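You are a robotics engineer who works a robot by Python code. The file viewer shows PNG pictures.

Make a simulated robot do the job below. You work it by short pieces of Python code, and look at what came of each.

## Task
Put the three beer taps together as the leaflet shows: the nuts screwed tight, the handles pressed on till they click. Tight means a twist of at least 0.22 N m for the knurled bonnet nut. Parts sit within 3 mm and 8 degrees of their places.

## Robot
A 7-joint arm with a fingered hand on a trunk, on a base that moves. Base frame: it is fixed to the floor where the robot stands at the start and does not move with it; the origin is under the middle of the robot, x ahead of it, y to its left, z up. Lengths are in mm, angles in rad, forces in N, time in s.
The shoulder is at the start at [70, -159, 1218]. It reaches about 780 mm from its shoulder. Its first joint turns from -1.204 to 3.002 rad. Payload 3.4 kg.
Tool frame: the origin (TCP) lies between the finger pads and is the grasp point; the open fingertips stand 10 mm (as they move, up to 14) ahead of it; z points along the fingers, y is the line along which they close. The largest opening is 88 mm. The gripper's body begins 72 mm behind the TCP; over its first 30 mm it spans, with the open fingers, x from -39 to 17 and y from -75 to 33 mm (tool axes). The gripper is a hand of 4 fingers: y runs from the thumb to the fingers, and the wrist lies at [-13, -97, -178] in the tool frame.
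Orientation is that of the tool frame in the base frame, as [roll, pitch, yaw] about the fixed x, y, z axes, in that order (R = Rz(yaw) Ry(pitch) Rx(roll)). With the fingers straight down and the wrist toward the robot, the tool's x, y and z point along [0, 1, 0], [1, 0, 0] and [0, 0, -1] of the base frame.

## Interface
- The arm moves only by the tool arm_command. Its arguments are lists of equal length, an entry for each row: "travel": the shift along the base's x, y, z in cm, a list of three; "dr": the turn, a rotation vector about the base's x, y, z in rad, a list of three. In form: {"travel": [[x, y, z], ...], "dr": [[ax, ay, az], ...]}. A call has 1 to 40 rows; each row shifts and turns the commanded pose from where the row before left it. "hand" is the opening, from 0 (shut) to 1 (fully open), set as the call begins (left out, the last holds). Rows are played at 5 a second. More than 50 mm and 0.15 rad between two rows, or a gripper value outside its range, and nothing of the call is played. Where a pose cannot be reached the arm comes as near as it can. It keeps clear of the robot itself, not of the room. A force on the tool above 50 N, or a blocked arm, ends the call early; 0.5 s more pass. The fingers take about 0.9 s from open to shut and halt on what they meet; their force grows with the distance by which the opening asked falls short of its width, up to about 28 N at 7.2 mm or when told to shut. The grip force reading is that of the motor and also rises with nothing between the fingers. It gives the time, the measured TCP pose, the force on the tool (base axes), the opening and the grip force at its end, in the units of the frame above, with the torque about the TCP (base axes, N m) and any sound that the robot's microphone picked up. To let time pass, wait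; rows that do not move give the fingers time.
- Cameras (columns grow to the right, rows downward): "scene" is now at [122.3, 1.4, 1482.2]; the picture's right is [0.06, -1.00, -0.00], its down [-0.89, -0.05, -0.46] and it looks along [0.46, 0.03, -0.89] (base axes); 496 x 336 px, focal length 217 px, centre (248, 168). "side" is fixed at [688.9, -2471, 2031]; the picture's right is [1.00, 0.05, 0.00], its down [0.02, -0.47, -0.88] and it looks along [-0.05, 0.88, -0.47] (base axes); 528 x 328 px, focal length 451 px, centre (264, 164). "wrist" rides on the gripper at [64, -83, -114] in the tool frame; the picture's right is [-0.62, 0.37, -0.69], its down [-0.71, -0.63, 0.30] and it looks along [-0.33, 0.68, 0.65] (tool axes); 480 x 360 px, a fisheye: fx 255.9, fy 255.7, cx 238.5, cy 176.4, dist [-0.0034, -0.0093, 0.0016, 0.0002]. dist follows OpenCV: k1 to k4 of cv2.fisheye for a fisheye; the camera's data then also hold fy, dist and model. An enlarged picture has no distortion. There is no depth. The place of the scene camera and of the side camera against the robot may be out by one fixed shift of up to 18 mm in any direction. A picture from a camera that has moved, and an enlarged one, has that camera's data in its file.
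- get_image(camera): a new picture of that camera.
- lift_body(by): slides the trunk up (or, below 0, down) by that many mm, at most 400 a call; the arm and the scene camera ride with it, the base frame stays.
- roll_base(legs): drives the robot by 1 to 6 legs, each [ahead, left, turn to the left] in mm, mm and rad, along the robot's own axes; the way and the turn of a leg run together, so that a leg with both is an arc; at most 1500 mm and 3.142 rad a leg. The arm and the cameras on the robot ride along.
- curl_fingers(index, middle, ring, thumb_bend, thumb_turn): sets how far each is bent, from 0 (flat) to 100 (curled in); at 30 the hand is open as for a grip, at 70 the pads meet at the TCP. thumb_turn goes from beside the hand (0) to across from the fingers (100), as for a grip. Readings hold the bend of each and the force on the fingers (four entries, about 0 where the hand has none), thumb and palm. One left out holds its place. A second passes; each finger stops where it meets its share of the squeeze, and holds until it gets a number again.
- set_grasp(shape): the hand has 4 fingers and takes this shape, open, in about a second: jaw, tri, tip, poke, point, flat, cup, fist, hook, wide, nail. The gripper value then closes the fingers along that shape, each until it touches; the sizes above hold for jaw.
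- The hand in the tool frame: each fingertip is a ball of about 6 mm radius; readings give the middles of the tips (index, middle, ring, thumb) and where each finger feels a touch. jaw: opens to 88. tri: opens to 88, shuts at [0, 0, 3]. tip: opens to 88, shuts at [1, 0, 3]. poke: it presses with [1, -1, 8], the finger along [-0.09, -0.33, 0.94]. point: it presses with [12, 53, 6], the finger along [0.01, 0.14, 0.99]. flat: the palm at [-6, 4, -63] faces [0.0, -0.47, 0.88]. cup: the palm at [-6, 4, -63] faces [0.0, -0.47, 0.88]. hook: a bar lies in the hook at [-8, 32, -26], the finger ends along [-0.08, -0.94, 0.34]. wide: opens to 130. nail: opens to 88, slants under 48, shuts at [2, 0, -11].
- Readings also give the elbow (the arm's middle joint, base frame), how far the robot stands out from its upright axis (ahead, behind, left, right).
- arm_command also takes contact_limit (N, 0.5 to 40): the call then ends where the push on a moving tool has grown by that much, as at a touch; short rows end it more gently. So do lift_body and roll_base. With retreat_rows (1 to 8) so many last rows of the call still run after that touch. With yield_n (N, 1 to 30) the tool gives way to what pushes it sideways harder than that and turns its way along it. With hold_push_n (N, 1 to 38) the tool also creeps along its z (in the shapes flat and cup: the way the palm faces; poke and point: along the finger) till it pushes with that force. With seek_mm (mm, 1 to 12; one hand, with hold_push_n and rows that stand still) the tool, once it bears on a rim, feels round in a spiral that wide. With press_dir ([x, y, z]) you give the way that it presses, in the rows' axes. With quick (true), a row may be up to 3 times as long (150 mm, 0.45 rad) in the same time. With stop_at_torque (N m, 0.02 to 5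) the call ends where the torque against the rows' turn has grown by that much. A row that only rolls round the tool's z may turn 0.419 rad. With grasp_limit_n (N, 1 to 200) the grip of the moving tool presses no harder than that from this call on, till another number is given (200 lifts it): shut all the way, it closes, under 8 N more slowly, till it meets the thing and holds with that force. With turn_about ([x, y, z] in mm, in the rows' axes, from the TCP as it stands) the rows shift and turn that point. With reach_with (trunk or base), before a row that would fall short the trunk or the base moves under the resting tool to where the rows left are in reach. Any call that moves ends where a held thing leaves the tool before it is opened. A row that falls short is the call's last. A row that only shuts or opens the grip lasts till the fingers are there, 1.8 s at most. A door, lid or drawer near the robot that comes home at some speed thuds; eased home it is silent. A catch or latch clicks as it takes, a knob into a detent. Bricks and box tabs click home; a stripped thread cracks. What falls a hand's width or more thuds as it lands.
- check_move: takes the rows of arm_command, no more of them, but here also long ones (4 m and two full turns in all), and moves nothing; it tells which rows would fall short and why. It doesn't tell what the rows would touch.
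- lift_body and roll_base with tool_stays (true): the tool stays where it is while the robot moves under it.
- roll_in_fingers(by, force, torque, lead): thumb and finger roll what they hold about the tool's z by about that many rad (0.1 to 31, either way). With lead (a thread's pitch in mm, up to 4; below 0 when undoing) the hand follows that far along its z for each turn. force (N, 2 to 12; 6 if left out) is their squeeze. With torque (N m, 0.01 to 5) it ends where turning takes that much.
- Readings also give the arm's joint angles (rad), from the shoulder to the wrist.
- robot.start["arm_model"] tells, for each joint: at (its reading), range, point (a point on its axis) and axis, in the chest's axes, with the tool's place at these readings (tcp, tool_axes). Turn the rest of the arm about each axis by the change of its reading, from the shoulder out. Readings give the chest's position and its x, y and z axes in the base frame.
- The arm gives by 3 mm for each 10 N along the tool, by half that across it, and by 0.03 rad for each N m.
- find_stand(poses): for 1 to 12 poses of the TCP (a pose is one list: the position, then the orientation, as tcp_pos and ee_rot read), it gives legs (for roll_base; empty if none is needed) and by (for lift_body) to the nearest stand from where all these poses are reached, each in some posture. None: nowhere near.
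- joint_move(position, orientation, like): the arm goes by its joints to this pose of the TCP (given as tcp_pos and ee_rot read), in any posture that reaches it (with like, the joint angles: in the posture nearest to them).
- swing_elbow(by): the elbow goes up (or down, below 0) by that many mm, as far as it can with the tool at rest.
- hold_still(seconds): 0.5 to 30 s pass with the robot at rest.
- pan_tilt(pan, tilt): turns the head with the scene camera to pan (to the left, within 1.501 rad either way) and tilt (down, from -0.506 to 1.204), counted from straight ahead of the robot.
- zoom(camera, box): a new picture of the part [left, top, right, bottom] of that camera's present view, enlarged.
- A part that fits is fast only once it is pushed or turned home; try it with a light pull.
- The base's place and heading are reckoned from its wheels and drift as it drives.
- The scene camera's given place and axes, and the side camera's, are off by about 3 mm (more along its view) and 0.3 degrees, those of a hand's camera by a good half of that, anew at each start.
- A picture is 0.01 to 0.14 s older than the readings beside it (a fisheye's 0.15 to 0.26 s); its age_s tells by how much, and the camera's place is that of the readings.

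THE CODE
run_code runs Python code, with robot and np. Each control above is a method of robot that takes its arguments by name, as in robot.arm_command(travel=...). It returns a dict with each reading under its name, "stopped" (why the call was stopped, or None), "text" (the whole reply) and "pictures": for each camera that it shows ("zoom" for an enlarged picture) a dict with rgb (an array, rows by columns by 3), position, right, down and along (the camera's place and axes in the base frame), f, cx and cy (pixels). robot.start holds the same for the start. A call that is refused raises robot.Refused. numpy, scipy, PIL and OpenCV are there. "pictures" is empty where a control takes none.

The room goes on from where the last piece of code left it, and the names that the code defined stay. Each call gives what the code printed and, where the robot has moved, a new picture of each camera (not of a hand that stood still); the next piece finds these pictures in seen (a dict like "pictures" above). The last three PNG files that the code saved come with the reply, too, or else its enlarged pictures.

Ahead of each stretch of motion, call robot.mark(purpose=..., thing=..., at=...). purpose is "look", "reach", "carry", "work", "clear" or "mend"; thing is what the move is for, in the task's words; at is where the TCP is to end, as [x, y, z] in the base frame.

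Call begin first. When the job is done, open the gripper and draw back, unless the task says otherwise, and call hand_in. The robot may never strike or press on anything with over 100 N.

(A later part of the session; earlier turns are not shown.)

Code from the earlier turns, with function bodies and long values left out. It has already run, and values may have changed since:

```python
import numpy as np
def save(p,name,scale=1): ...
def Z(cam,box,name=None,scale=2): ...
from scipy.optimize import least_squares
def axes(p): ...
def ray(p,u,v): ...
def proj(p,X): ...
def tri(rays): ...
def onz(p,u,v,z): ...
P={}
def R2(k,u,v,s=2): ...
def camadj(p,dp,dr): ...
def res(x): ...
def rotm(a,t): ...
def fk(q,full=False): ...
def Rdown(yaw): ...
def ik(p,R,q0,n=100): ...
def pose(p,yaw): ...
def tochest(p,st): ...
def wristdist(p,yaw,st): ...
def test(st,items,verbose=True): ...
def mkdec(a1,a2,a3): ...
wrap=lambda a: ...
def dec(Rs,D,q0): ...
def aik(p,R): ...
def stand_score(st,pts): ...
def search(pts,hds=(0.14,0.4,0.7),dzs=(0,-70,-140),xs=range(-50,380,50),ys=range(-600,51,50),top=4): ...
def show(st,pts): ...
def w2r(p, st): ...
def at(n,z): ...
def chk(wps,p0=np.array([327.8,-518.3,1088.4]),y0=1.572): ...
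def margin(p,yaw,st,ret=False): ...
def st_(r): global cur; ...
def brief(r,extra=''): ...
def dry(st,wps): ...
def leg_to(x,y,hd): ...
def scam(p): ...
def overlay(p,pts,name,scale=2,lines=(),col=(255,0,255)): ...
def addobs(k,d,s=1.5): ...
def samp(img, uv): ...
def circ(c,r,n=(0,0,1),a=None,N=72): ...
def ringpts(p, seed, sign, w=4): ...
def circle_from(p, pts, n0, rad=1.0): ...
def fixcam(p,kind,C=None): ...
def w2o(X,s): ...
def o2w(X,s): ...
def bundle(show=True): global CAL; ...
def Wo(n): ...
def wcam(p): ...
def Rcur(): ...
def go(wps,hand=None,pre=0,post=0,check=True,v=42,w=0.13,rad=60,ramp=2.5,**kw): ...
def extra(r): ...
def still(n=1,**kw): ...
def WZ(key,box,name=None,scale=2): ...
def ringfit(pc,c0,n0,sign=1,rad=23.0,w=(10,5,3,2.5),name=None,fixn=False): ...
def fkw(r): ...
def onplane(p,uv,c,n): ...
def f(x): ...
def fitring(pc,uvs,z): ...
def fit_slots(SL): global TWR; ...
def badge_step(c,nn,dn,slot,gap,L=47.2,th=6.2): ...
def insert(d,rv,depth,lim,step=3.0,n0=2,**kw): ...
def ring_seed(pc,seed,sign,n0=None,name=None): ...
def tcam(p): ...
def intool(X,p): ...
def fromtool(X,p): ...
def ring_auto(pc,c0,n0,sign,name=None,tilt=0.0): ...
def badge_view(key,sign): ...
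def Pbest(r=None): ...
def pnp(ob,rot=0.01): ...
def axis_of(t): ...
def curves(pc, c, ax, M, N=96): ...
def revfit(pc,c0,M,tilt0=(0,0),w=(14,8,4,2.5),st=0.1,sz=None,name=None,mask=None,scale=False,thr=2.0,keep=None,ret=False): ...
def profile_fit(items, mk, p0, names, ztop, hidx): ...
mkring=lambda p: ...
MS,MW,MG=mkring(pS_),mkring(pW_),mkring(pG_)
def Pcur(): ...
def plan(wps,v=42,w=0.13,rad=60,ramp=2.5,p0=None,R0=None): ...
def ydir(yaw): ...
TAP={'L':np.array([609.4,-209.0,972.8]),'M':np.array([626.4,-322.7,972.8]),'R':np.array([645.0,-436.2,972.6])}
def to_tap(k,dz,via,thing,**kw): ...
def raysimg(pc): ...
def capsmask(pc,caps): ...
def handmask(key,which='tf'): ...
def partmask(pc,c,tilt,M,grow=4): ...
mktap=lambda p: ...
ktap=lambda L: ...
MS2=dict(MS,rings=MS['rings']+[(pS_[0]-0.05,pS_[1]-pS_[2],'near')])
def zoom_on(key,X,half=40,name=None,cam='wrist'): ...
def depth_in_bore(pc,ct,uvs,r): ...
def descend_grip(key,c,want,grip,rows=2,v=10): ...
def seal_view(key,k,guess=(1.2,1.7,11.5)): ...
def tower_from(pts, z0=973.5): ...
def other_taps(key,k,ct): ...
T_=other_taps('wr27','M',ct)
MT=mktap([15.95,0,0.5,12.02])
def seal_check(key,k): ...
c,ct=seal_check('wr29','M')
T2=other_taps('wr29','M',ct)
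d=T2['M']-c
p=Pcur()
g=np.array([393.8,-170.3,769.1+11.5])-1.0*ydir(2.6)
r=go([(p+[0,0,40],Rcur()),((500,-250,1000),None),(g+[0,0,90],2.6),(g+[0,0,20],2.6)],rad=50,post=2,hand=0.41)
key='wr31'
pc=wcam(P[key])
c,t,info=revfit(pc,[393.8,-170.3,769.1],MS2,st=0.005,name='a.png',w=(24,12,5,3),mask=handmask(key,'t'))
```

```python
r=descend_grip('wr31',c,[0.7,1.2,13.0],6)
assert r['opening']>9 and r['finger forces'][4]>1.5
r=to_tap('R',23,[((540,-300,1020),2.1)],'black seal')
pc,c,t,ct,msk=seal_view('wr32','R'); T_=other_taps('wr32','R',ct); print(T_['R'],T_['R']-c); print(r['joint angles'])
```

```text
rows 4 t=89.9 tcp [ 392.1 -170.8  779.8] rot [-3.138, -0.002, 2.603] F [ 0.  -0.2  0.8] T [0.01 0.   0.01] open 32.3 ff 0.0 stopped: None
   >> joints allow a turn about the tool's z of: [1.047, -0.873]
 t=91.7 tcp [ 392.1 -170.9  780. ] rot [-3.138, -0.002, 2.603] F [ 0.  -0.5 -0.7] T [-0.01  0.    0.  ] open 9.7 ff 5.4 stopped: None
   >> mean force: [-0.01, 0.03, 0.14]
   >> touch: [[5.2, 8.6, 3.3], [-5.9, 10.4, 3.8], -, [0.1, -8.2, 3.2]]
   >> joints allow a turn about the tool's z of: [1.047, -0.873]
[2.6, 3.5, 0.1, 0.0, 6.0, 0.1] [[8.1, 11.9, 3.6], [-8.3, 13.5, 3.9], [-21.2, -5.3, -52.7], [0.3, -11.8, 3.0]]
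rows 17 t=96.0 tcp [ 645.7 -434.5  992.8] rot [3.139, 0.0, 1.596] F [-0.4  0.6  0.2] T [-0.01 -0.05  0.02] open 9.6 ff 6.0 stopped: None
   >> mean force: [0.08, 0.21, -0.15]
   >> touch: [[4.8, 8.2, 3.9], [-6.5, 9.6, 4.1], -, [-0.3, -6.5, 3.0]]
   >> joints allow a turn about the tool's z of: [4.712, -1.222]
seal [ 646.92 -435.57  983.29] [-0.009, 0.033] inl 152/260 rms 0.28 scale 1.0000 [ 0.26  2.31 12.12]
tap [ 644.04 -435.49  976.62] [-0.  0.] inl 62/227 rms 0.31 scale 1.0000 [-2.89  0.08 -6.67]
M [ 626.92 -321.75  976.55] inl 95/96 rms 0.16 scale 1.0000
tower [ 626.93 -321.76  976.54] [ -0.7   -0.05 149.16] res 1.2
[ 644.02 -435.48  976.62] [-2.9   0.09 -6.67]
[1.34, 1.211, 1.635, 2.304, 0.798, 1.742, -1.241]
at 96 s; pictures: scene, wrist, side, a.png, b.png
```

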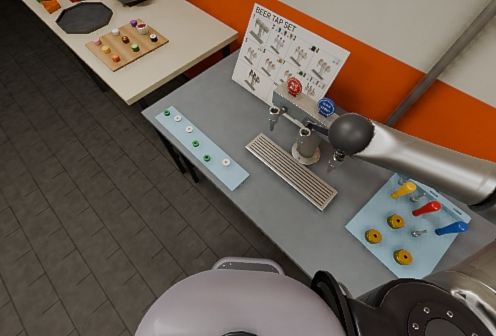

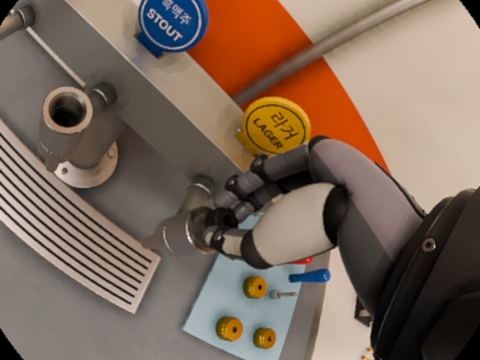

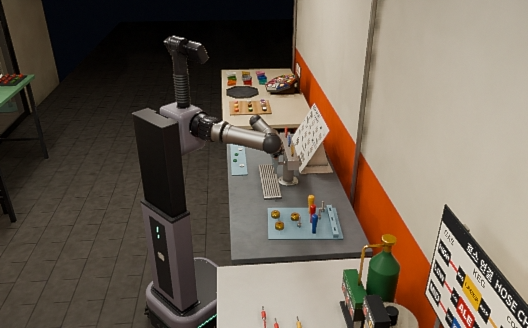

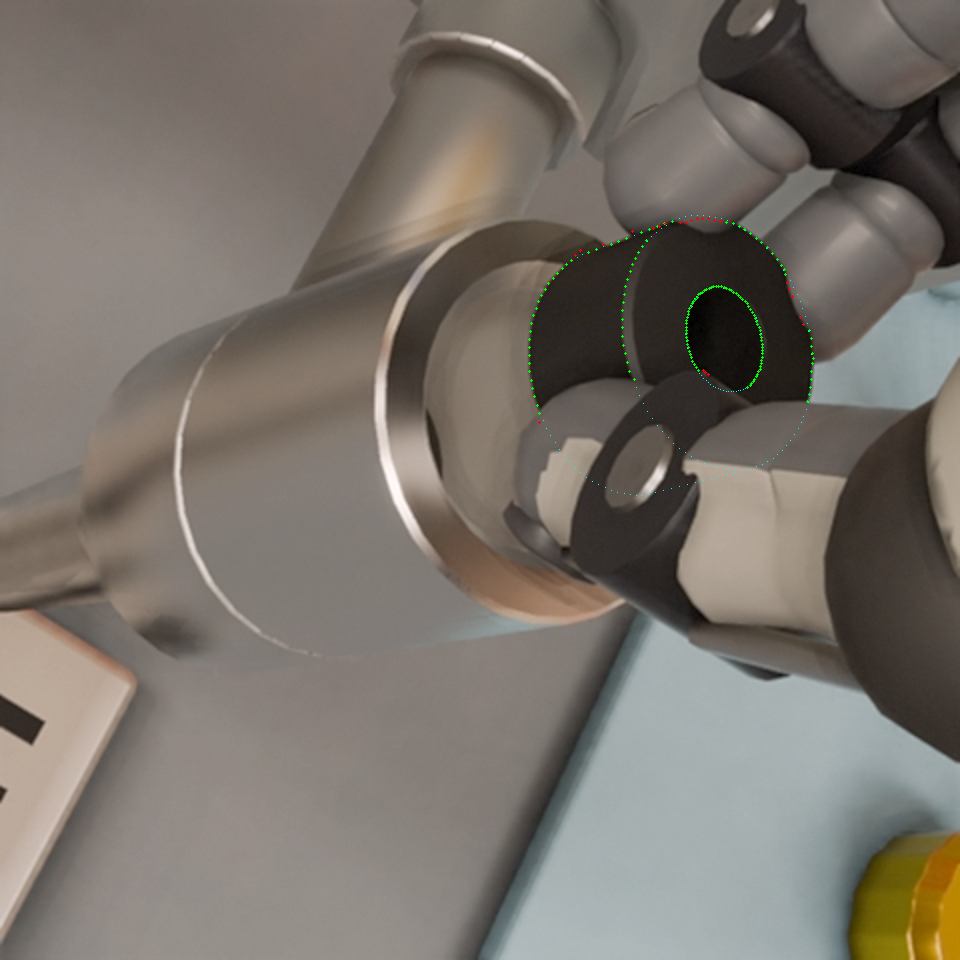

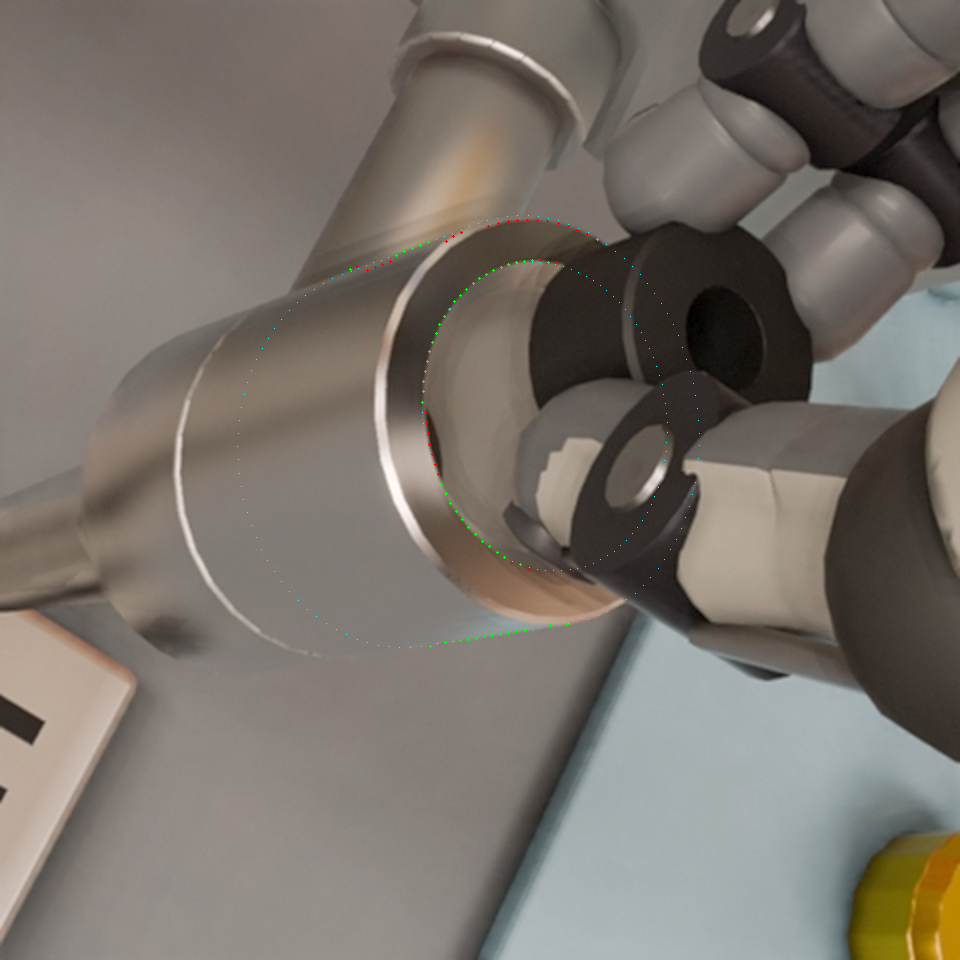

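```python
def rel(rows,post=0,**kw):
    tr=[(np.array(a,float)/10).tolist() for a in rows]+[[0,0,0]]*post
    r=st_(robot.arm_command(travel=tr,dr=[[0,0,0]]*len(tr),**kw)); brief(r); extra(r); return r
r=rel([[-2.0,0.1,-2],[-0.7,0,-3],[0,0,-2.2]],post=2)
c,ct=seal_check('wr33','R'); T2=other_taps('wr33','R',ct); d=T2['R']-c; print(d)
if np.linalg.norm(d[:2])<1.3:
    robot.mark(purpose='clear',thing='black seal',at=Pcur().round().tolist())
    r=still(2,hand=0.33); WZ('wr34',[165,180,255,270],'b.png')
```

```text
t=97.0 tcp [ 642.7 -436.   985.9] rot [3.139, 0.0, 1.596] F [0.1 0.4 0.1] T [ 0.03 -0.03  0.  ] open 9.6 ff 5.9 stopped: None
   >> mean force: [-0.05, 0.44, -0.05]
   >> touch: [[5.3, 8.8, 3.6], [-5.7, 9.5, 3.7], -, [0.0, -6.7, 3.0]]
   >> joints allow a turn about the tool's z of: [4.712, -1.396]
seal [ 645.59 -435.43  974.35] [-0.013, 0.033] inl 92/266 rms 0.30 scale 1.0000 [ 0.29  2.28 12.05]
tap [ 646.67 -435.82  973.03] inl 47/243 rms 0.31 scale 1.0000 [ 1.07 -0.38 -1.32]
M [ 629.78 -322.1   973.01] inl 94/96 rms 0.20 scale 1.0000
tower [ 629.78 -322.09  973.  ] [  0.15   0.01 147.71] res 0.2
[ 1.11 -0.41 -1.36]
 t=98.6 tcp [ 642.7 -436.   985.9] rot [3.139, 0.0, 1.596] F [0.2 0.1 1.3] T [ 0.02  0.01 -0.01] open 29.2 ff 0.2 stopped: None
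   >> mean force: [-0.12, -0.15, 0.13]
   >> joints allow a turn about the tool's z of: [4.712, -1.396]
at 99 s; pictures: scene, wrist, side, a.png, b.png
```

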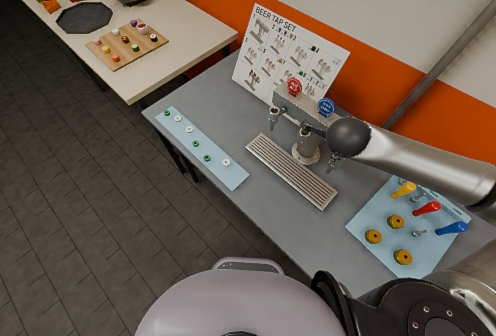

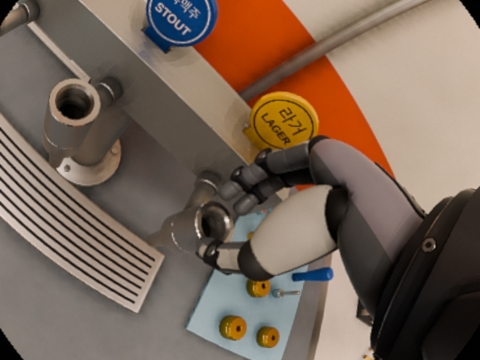

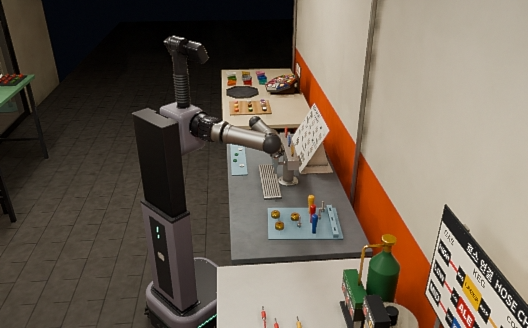

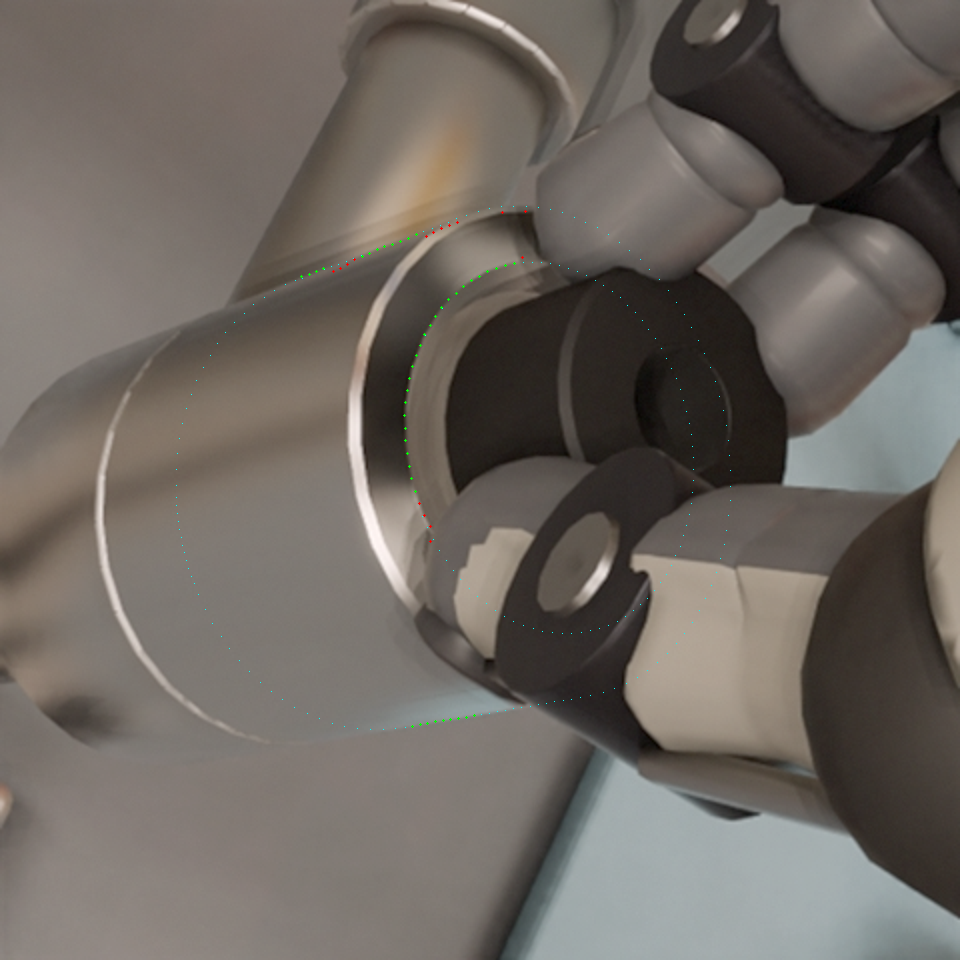

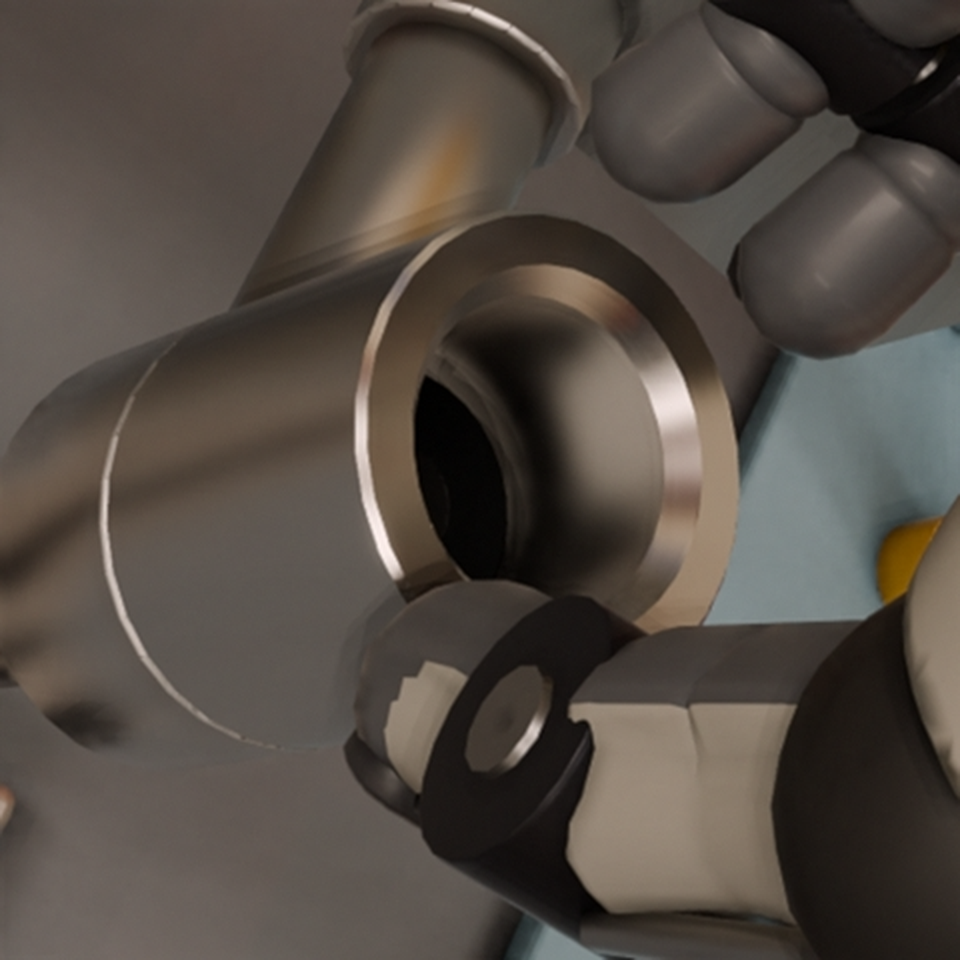

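```python
def Pcur():
    return (tcam(robot.get_image(camera='wrist')['pictures']['wrist'])[0]+2*np.array(cur['tcp_pos']))/3
def descend_grip(key,c,want,grip,rows=2,v=10,**kw):
    t,R=tcam(P[key]); d=c-R@np.array(want,float)-t
    tr,dr=plan([(d*[1,1,0.35],None),(d,Rcur())],v=v,ramp=1,rad=10,p0=np.zeros(3))
    r=st_(robot.arm_command(travel=tr,dr=dr,**kw)); brief(r,str(d))
    if r['stopped']: extra(r); return r
    r=still(rows,hand=0,grasp_limit_n=grip); print(r['finger forces'],r['fingertips']); return r
p=Pcur()
g=np.r_[Wo('levA')[:2],820]
robot.mark(purpose='reach',thing='lever',at=g.round().tolist())
r=go([(p+[0,0,40],Rcur()),((720,-600,1010),1.5),(g+[0,0,90],1.57),(g+[0,0,26],1.57)],rad=50,post=2,hand=0.3)
key='wr35'; WZ(key,[125,180,255,300],'a.png'); pc=wcam(P[key])
k=Wo('levA'); overlay(pc,{},'b.png',lines=[circ(k,3),circ(k-[0,0,1],4),circ(k-[0,0,41],9.5),circ(k-[0,0,58],9.5)])
```

```text
rows 16 t=102.5 tcp [ 767.3 -736.9  847.7] rot [-3.141, -0.007, 1.57] F [-0.1  1.   0. ] T [-0.01  0.01  0.  ] open 27.2 ff 0.1 stopped: None
   >> mean force: [0.14, -0.01, -0.34]
   >> joints allow a turn about the tool's z of: [5.934, -3.316]
at 103 s; pictures: scene, wrist, side, a.png, b.png
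```

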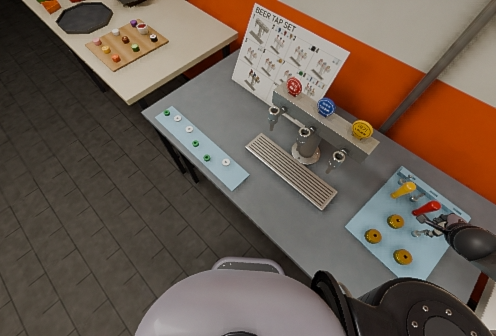

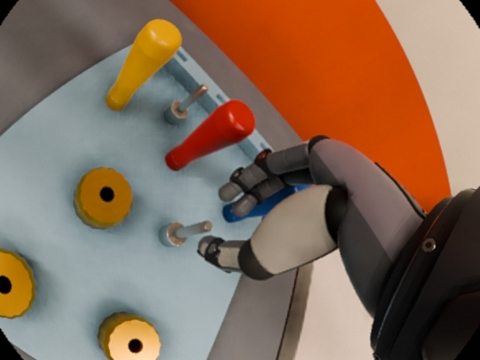

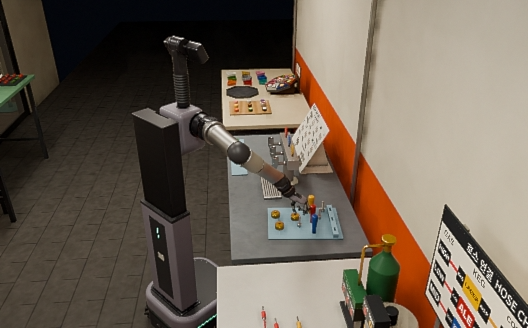

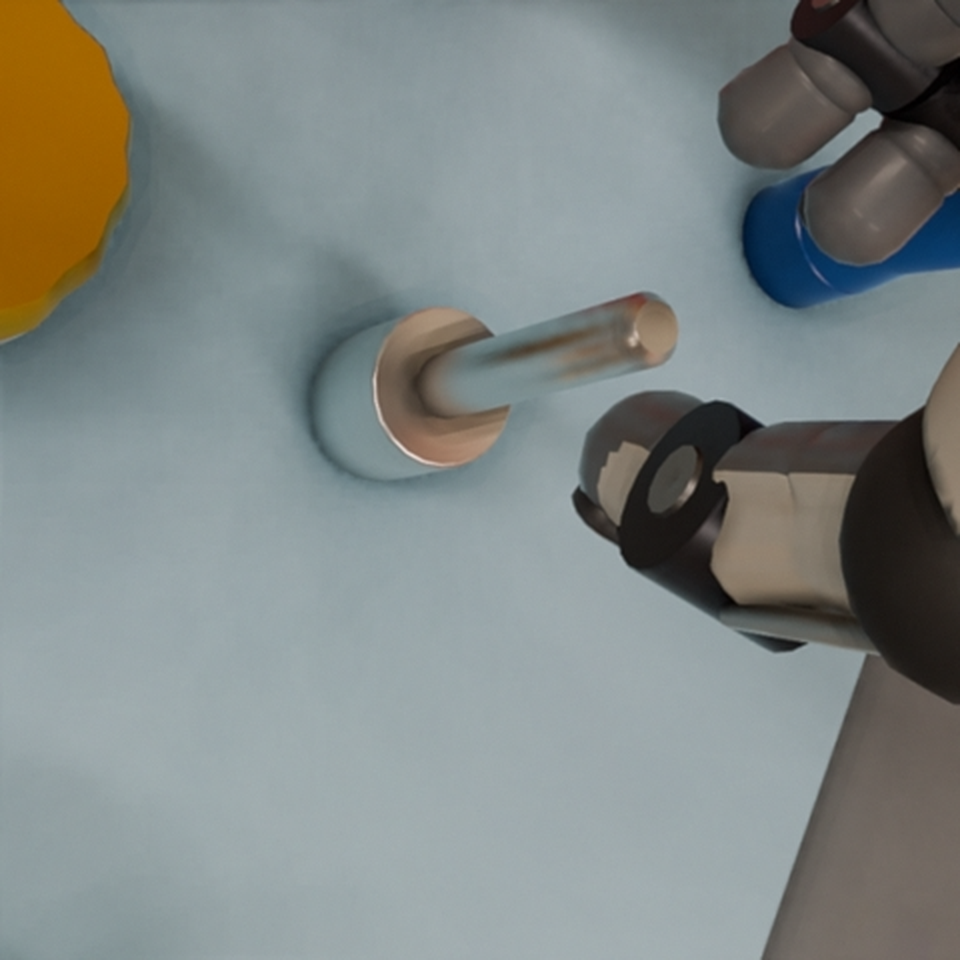

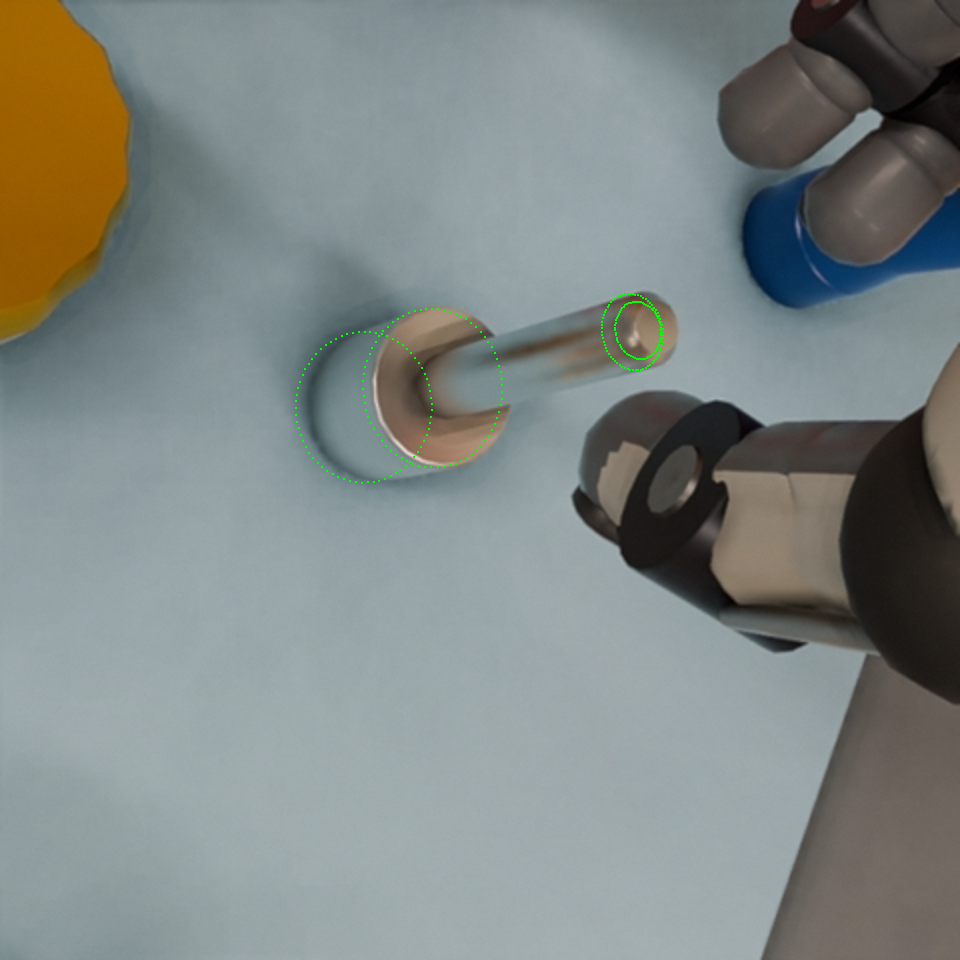

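```python
pn=zoom_on('wr35n',Wo('nutC')-[0,0,10],42,'a.png'); pn2=zoom_on('wr35n2',Wo('nutB')-[0,0,10],42,'b.png'); ph=zoom_on('wr35h',Wo('hR')-[0,0,55],62,'c.png'); ph2=zoom_on('wr35h2',Wo('hY')-[0,0,50],62)
```

```text
at 103 s; pictures: a.png, b.png, c.png
```

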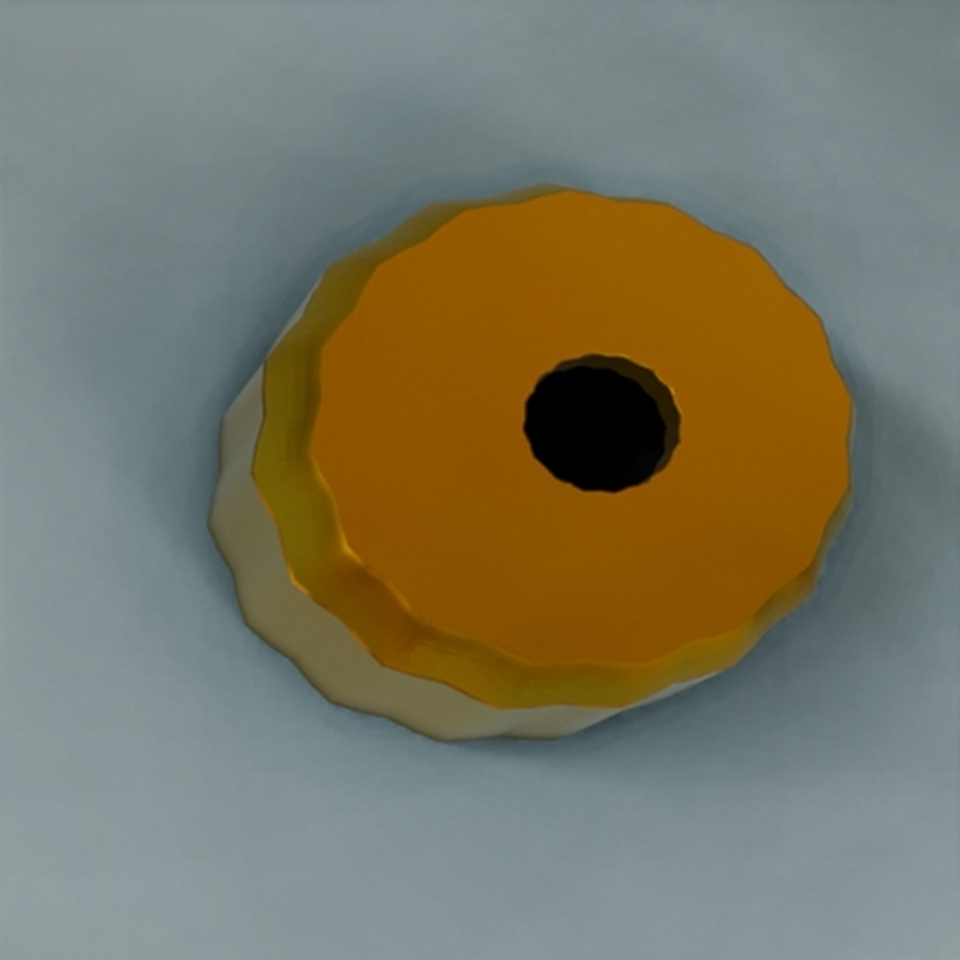

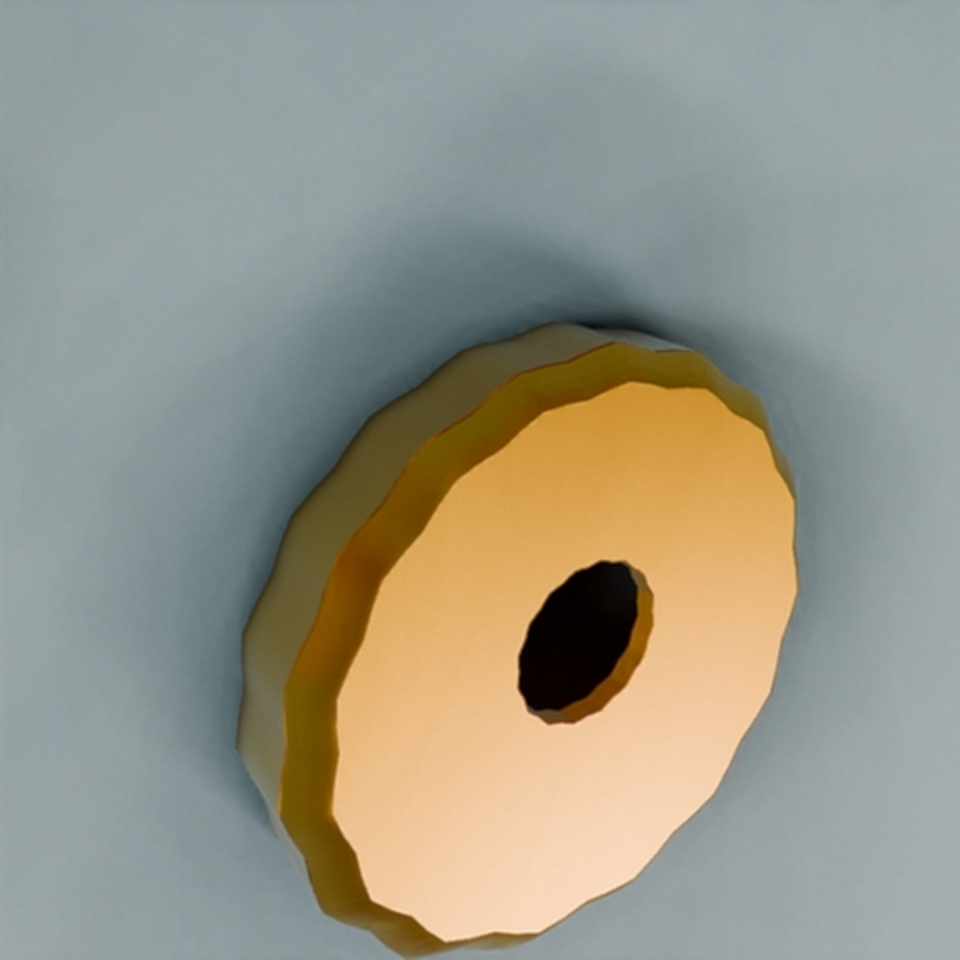

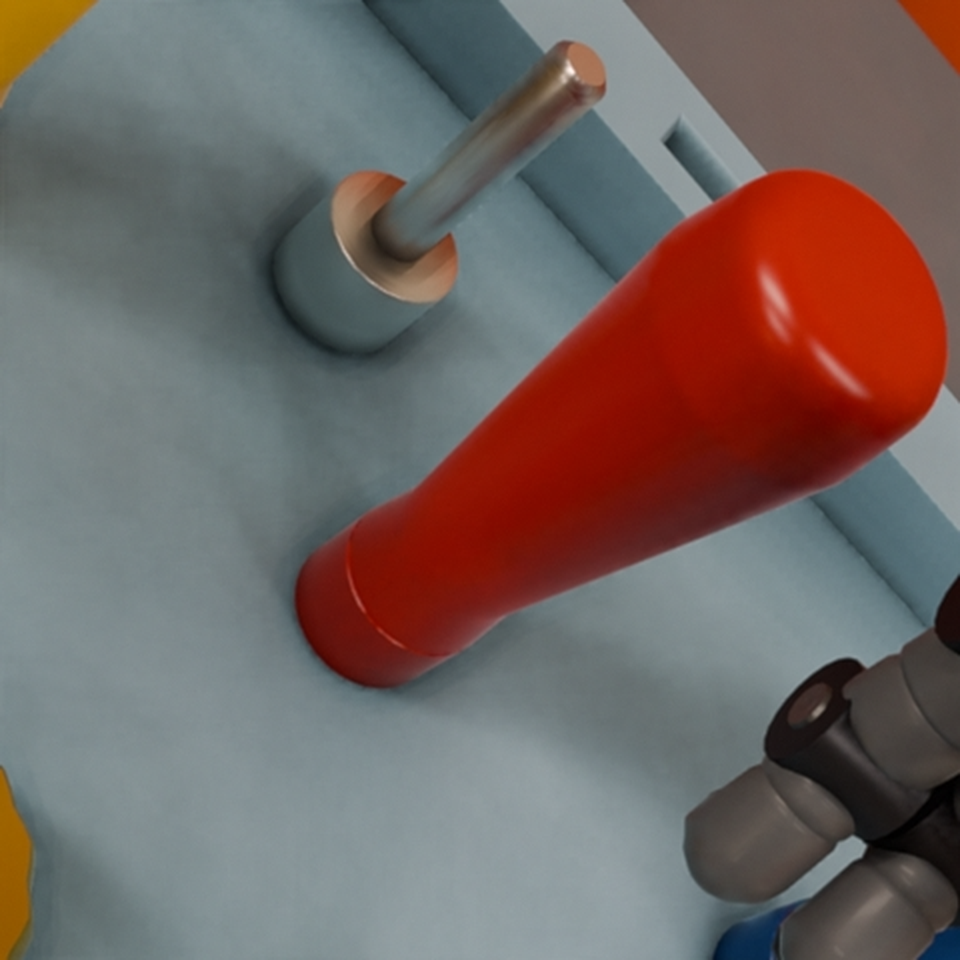

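```python
ob=[('nutC','wr35n',(602,423)),('nutB','wr35n2',(586,642)),('levA','wr35',(657,329)),('levB','wr35h',(585,67))]
pnp(ob,0.003)
pc=wcam(P['wr35'])
def fitpts(pc,uvs,xy,guess):
    # radius and height of a horizontal circle on a known vertical axis
    s=least_squares(lambda a:[np.linalg.norm(onz(pc,u/2,v/2,a[1])[:2]-xy)-a[0] for u,v in uvs],guess); return s.x,s.fun.round(2)
for zt in (826.5,828,829.5):
    top=onz(pc,657/2,329/2,zt); print(zt,top,'shoulder',*fitpts(pc,[(374,385),(385,340),(415,313),(445,308),(478,320),(493,334),(510,408),(490,447),(445,466),(405,453),(382,422)],top[:2],[9.5,785]),'foot',*fitpts(pc,[(314,405),(325,365),(330,450),(360,472),(390,479)],top[:2],[9.5,770]))
```

```text
camera true minus read [-0.53  0.52 -1.9 ] [-0.02 -0.91  0.31] [ 0.3  0.2  0.2  0.2 -1.1 -0.3  0.5 -0.3 -0.  -0.3  0.1]
826.5 [ 770.98 -738.2   826.5 ] shoulder [  9.58 784.21] [-0.01  0.27  0.26  0.14  0.06  0.03 -0.12 -0.14 -0.26 -0.11 -0.13] foot [  9.2  768.82] [ 0.19  0.19 -0.14 -0.35  0.12]
828 [ 770.03 -737.46  828.  ] shoulder [  9.47 786.17] [-0.01  0.27  0.26  0.14  0.06  0.03 -0.12 -0.13 -0.26 -0.11 -0.13] foot [  9.1  770.95] [ 0.19  0.19 -0.14 -0.35  0.12]
829.5 [ 769.07 -736.73  829.5 ] shoulder [  9.36 788.14] [-0.01  0.26  0.25  0.14  0.06  0.03 -0.12 -0.13 -0.26 -0.11 -0.13] foot [  8.99 773.09] [ 0.19  0.18 -0.14 -0.35  0.11]
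at 103 s; pictures: none, as the robot has not moved
```

```python
ML=dict(hulls=[[(9,0.),(9.5,.5),(9.5,15.5),(9.1,16.)],[(4,16.),(4,57.),(3,58.)]],rings=[(9.3,15.8,'near'),(3,58.,'all')])
top=onz(pc,657/2,329/2,828.3)
r=descend_grip('wr35',top,[0.3,1.5,-8],6,rows=3); extra(r)
key='wr36'; WZ(key,[150,175,260,285]); pc=wcam(P[key])
c,t,info=revfit(pc,fromtool([0.3,1.5,50],P[key]),ML,st=0.05,sz=2,mask=handmask(key,'t'),name='a.png',w=(12,8,5,3)); print(c,t.round(3).tolist(),info,intool(c,P[key]))
```

```text
[  1.55  -0.37 -28.05] t=104.0 tcp [ 770.3 -737.8  818.8] rot [-3.141, -0.007, 1.57] F [ 0.   0.  -0.5] T [-0.01  0.02  0.02] open 27.2 ff 0.1 stopped: None
 t=106.0 tcp [ 770.3 -737.8  819. ] rot [-3.141, -0.007, 1.57] F [-0.6 -0.4  0.2] T [ 0.01  0.01 -0.01] open 0.1 ff 3.3 stopped: None
   >> mean force: [0.21, 0.08, 0.34]
   >> touch: [-, [-3.6, 1.4, 4.2], -, [-1.1, -5.4, 3.1]]
   >> joints allow a turn about the tool's z of: [4.189, -3.142]
[0.2, 2.6, 0.0, 0.0, 2.9, 0.1] [[6.6, -2.2, 2.5], [-7.0, 4.5, 3.9], [-21.0, -5.1, -51.1], [1.3, -9.2, 3.2]]
   >> mean force: [0.21, 0.08, 0.34]
   >> touch: [-, [-3.6, 1.4, 4.2], -, [-1.1, -5.4, 3.1]]
   >> joints allow a turn about the tool's z of: [4.189, -3.142]
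[ 769.41 -737.27  769.66] [-0.017, 0.028] inl 156/438 rms 0.40 scale 1.0000 [-0.97 -0.34 50.49]
at 106 s; pictures: scene, wrist, side, a.png
```

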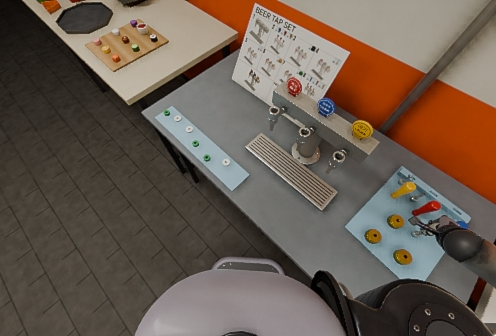

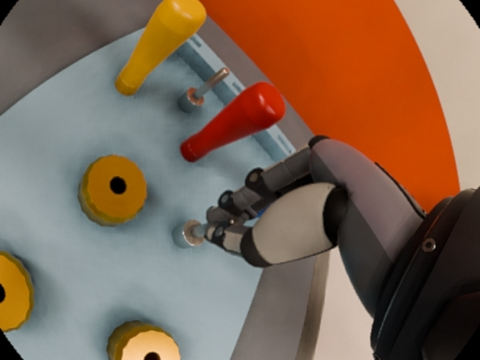

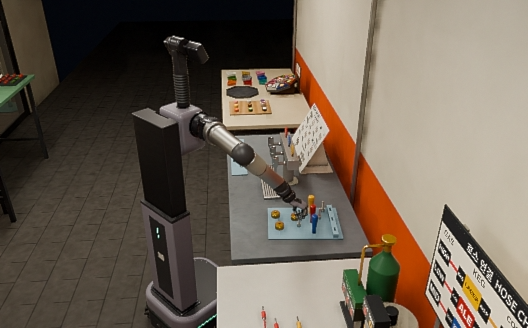

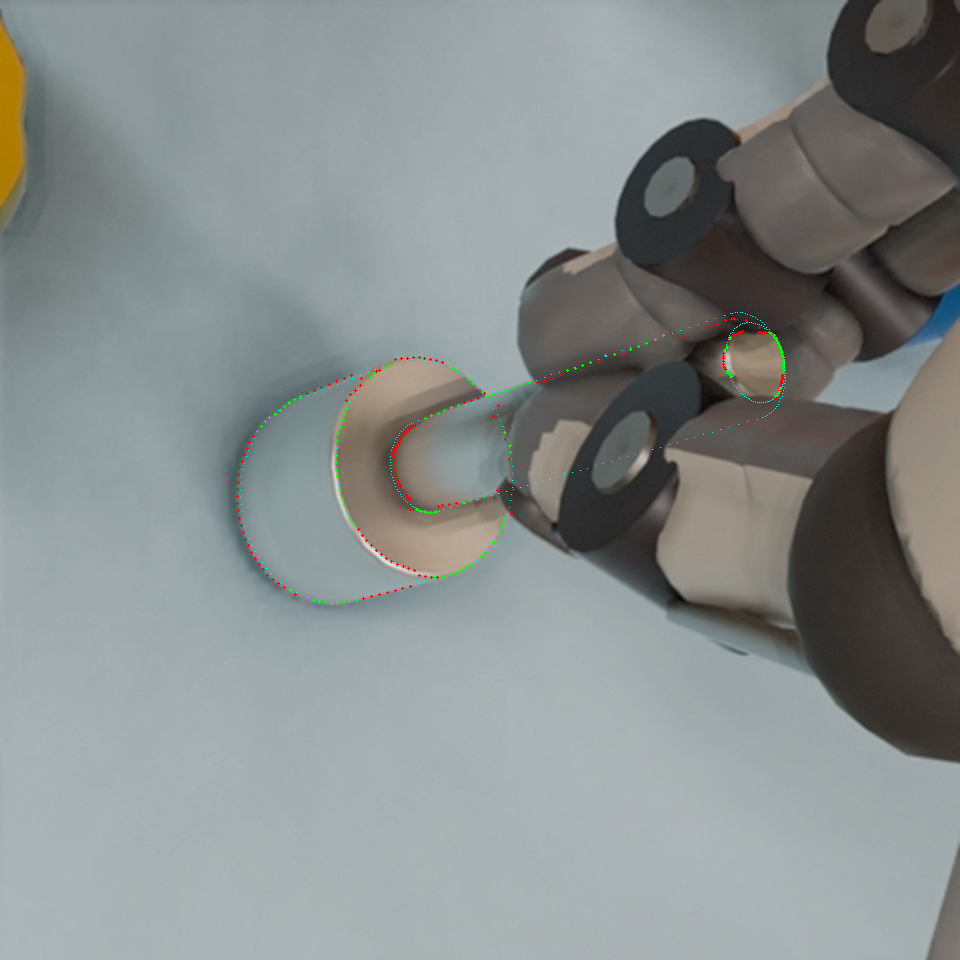

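```python
r=still(2); print(r['finger forces'],r['fingertips'])
key='wr37'; WZ(key,[150,175,260,285]); pc=wcam(P[key])
c,t,info=revfit(pc,fromtool([-1,-0.3,50.5],P[key]),ML,st=0.05,sz=2,mask=handmask(key,'tf'),name='a.png',w=(8,5,3)); print(c,t.round(3).tolist(),info,intool(c,P[key]))
Z('side',[285,200,315,235],'b.png');
```

```text
t=106.4 tcp [ 770.2 -737.9  819. ] rot [-3.141, -0.007, 1.57] F [ 1.2 -1.2  1.4] T [ 0.   -0.05  0.01] open 0.1 ff 3.1 stopped: None
   >> mean force: [0.02, -0.23, 0.49]
   >> touch: [-, [-5.0, 2.2, 3.8], -, [-0.7, -4.9, 3.2]]
   >> joints allow a turn about the tool's z of: [4.189, -3.142]
[0.1, 2.8, 0.0, 0.1, 3.0, 0.0] [[6.6, -2.2, 2.5], [-7.0, 4.5, 3.9], [-21.0, -5.1, -51.1], [1.3, -9.2, 3.2]]
[ 768.64 -736.91  770.6 ] [-0.01, 0.038] inl 146/442 rms 0.35 scale 1.0000 [-0.5  -1.08 49.54]
at 106 s; pictures: scene, wrist, side, a.png, b.png
```

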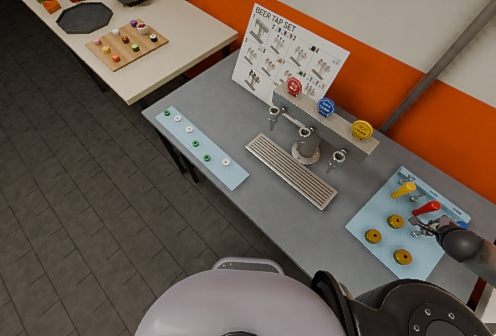

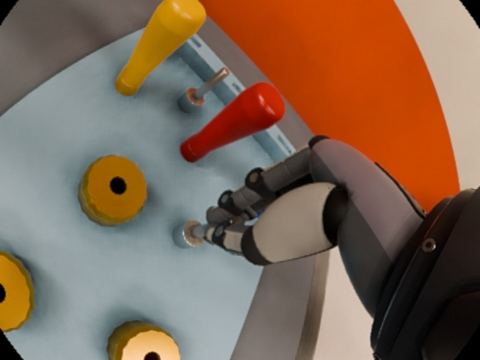

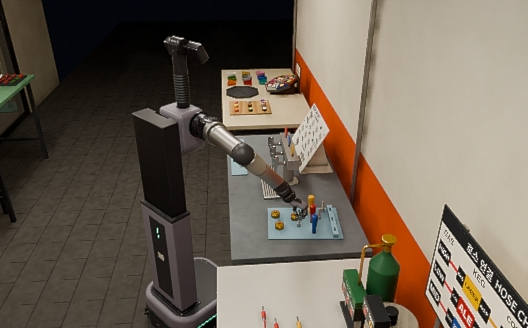

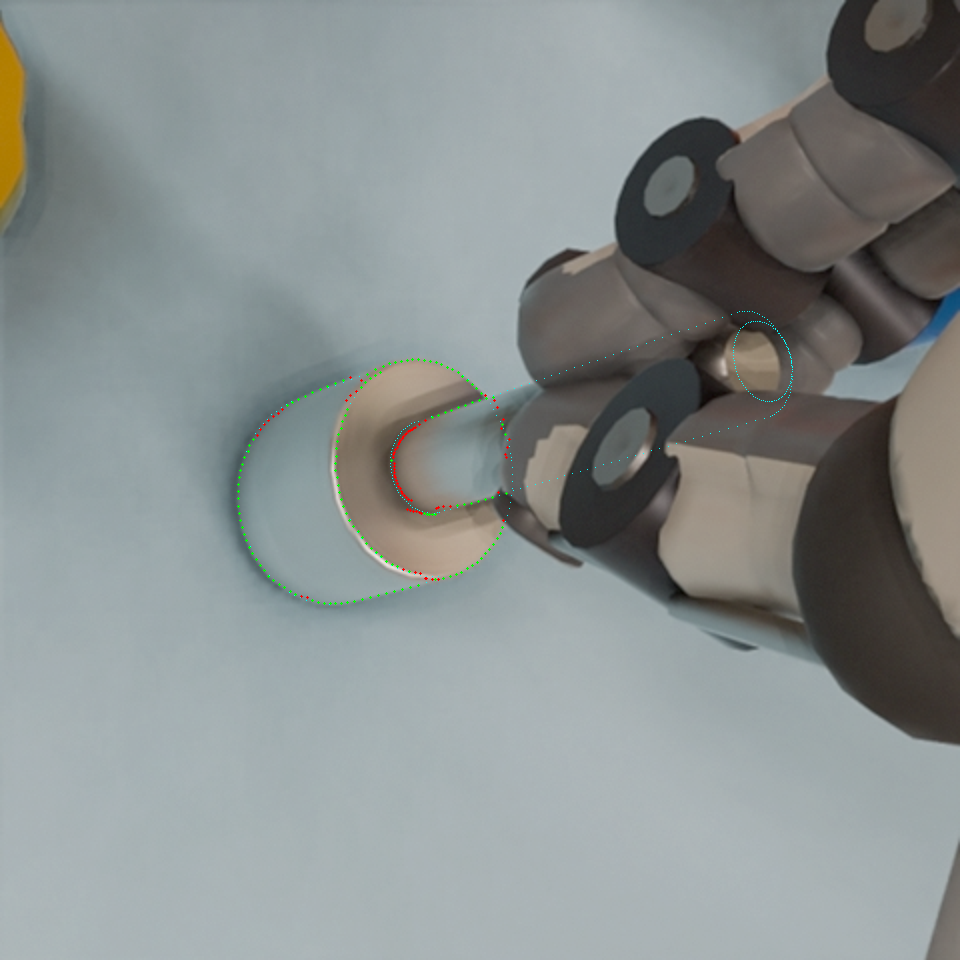

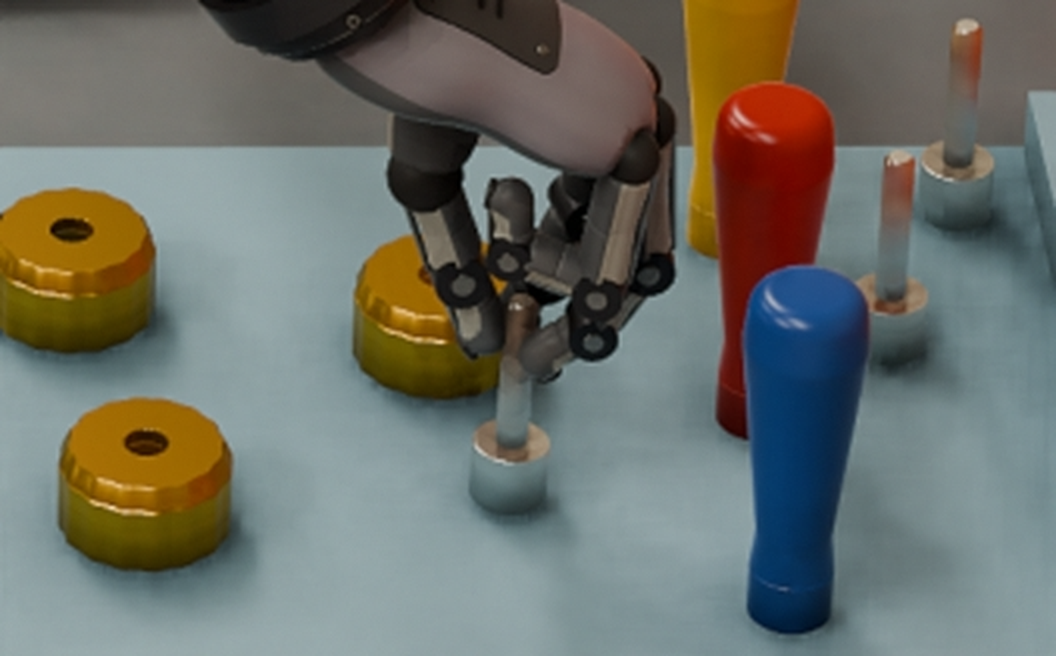

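```python
robot.mark(purpose='carry',thing='lever',at=(TAP['L']+[0,0,32]).round().tolist())
r=rel([[0,0,2],[0,0,4],[0,0,4]],post=2,grasp_limit_n=8); print(r['finger forces'],r['fingertips'])
key='wr38'; WZ(key,[150,175,260,285]); pc=wcam(P[key])
c,t,info=revfit(pc,fromtool([-1,-0.5,50],P[key]),ML,st=0.1,sz=2,mask=handmask(key,'tf'),name='a.png',w=(16,8,5,3)); print(c,t.round(3).tolist(),info,intool(c,P[key]))
Z('side',[285,200,315,235],'b.png');
```

```text
t=108.0 tcp [ 770.  -738.   828.9] rot [-3.141, -0.007, 1.57] F [ 0.4  0.1 -0.2] T [ 0.   -0.01  0.01] open 0.1 ff 4.7 stopped: None
   >> mean force: [-0.29, -0.02, -0.34]
   >> touch: [-, [-4.1, 2.2, 4.1], -, [-0.7, -4.5, 1.9]]
   >> joints allow a turn about the tool's z of: [4.363, -3.316]
[0.2, 3.9, 0.0, 0.0, 4.0, 0.0] [[5.4, -2.0, 2.1], [-7.0, 4.5, 3.9], [-21.0, -4.0, -53.8], [-0.3, -9.1, 2.4]]
[ 768.59 -735.79  779.38] [0.021, 0.074] inl 168/449 rms 0.33 scale 1.0000 [ 1.15 -2.82 49.22]
at 108 s; pictures: scene, wrist, side, a.png, b.png
```

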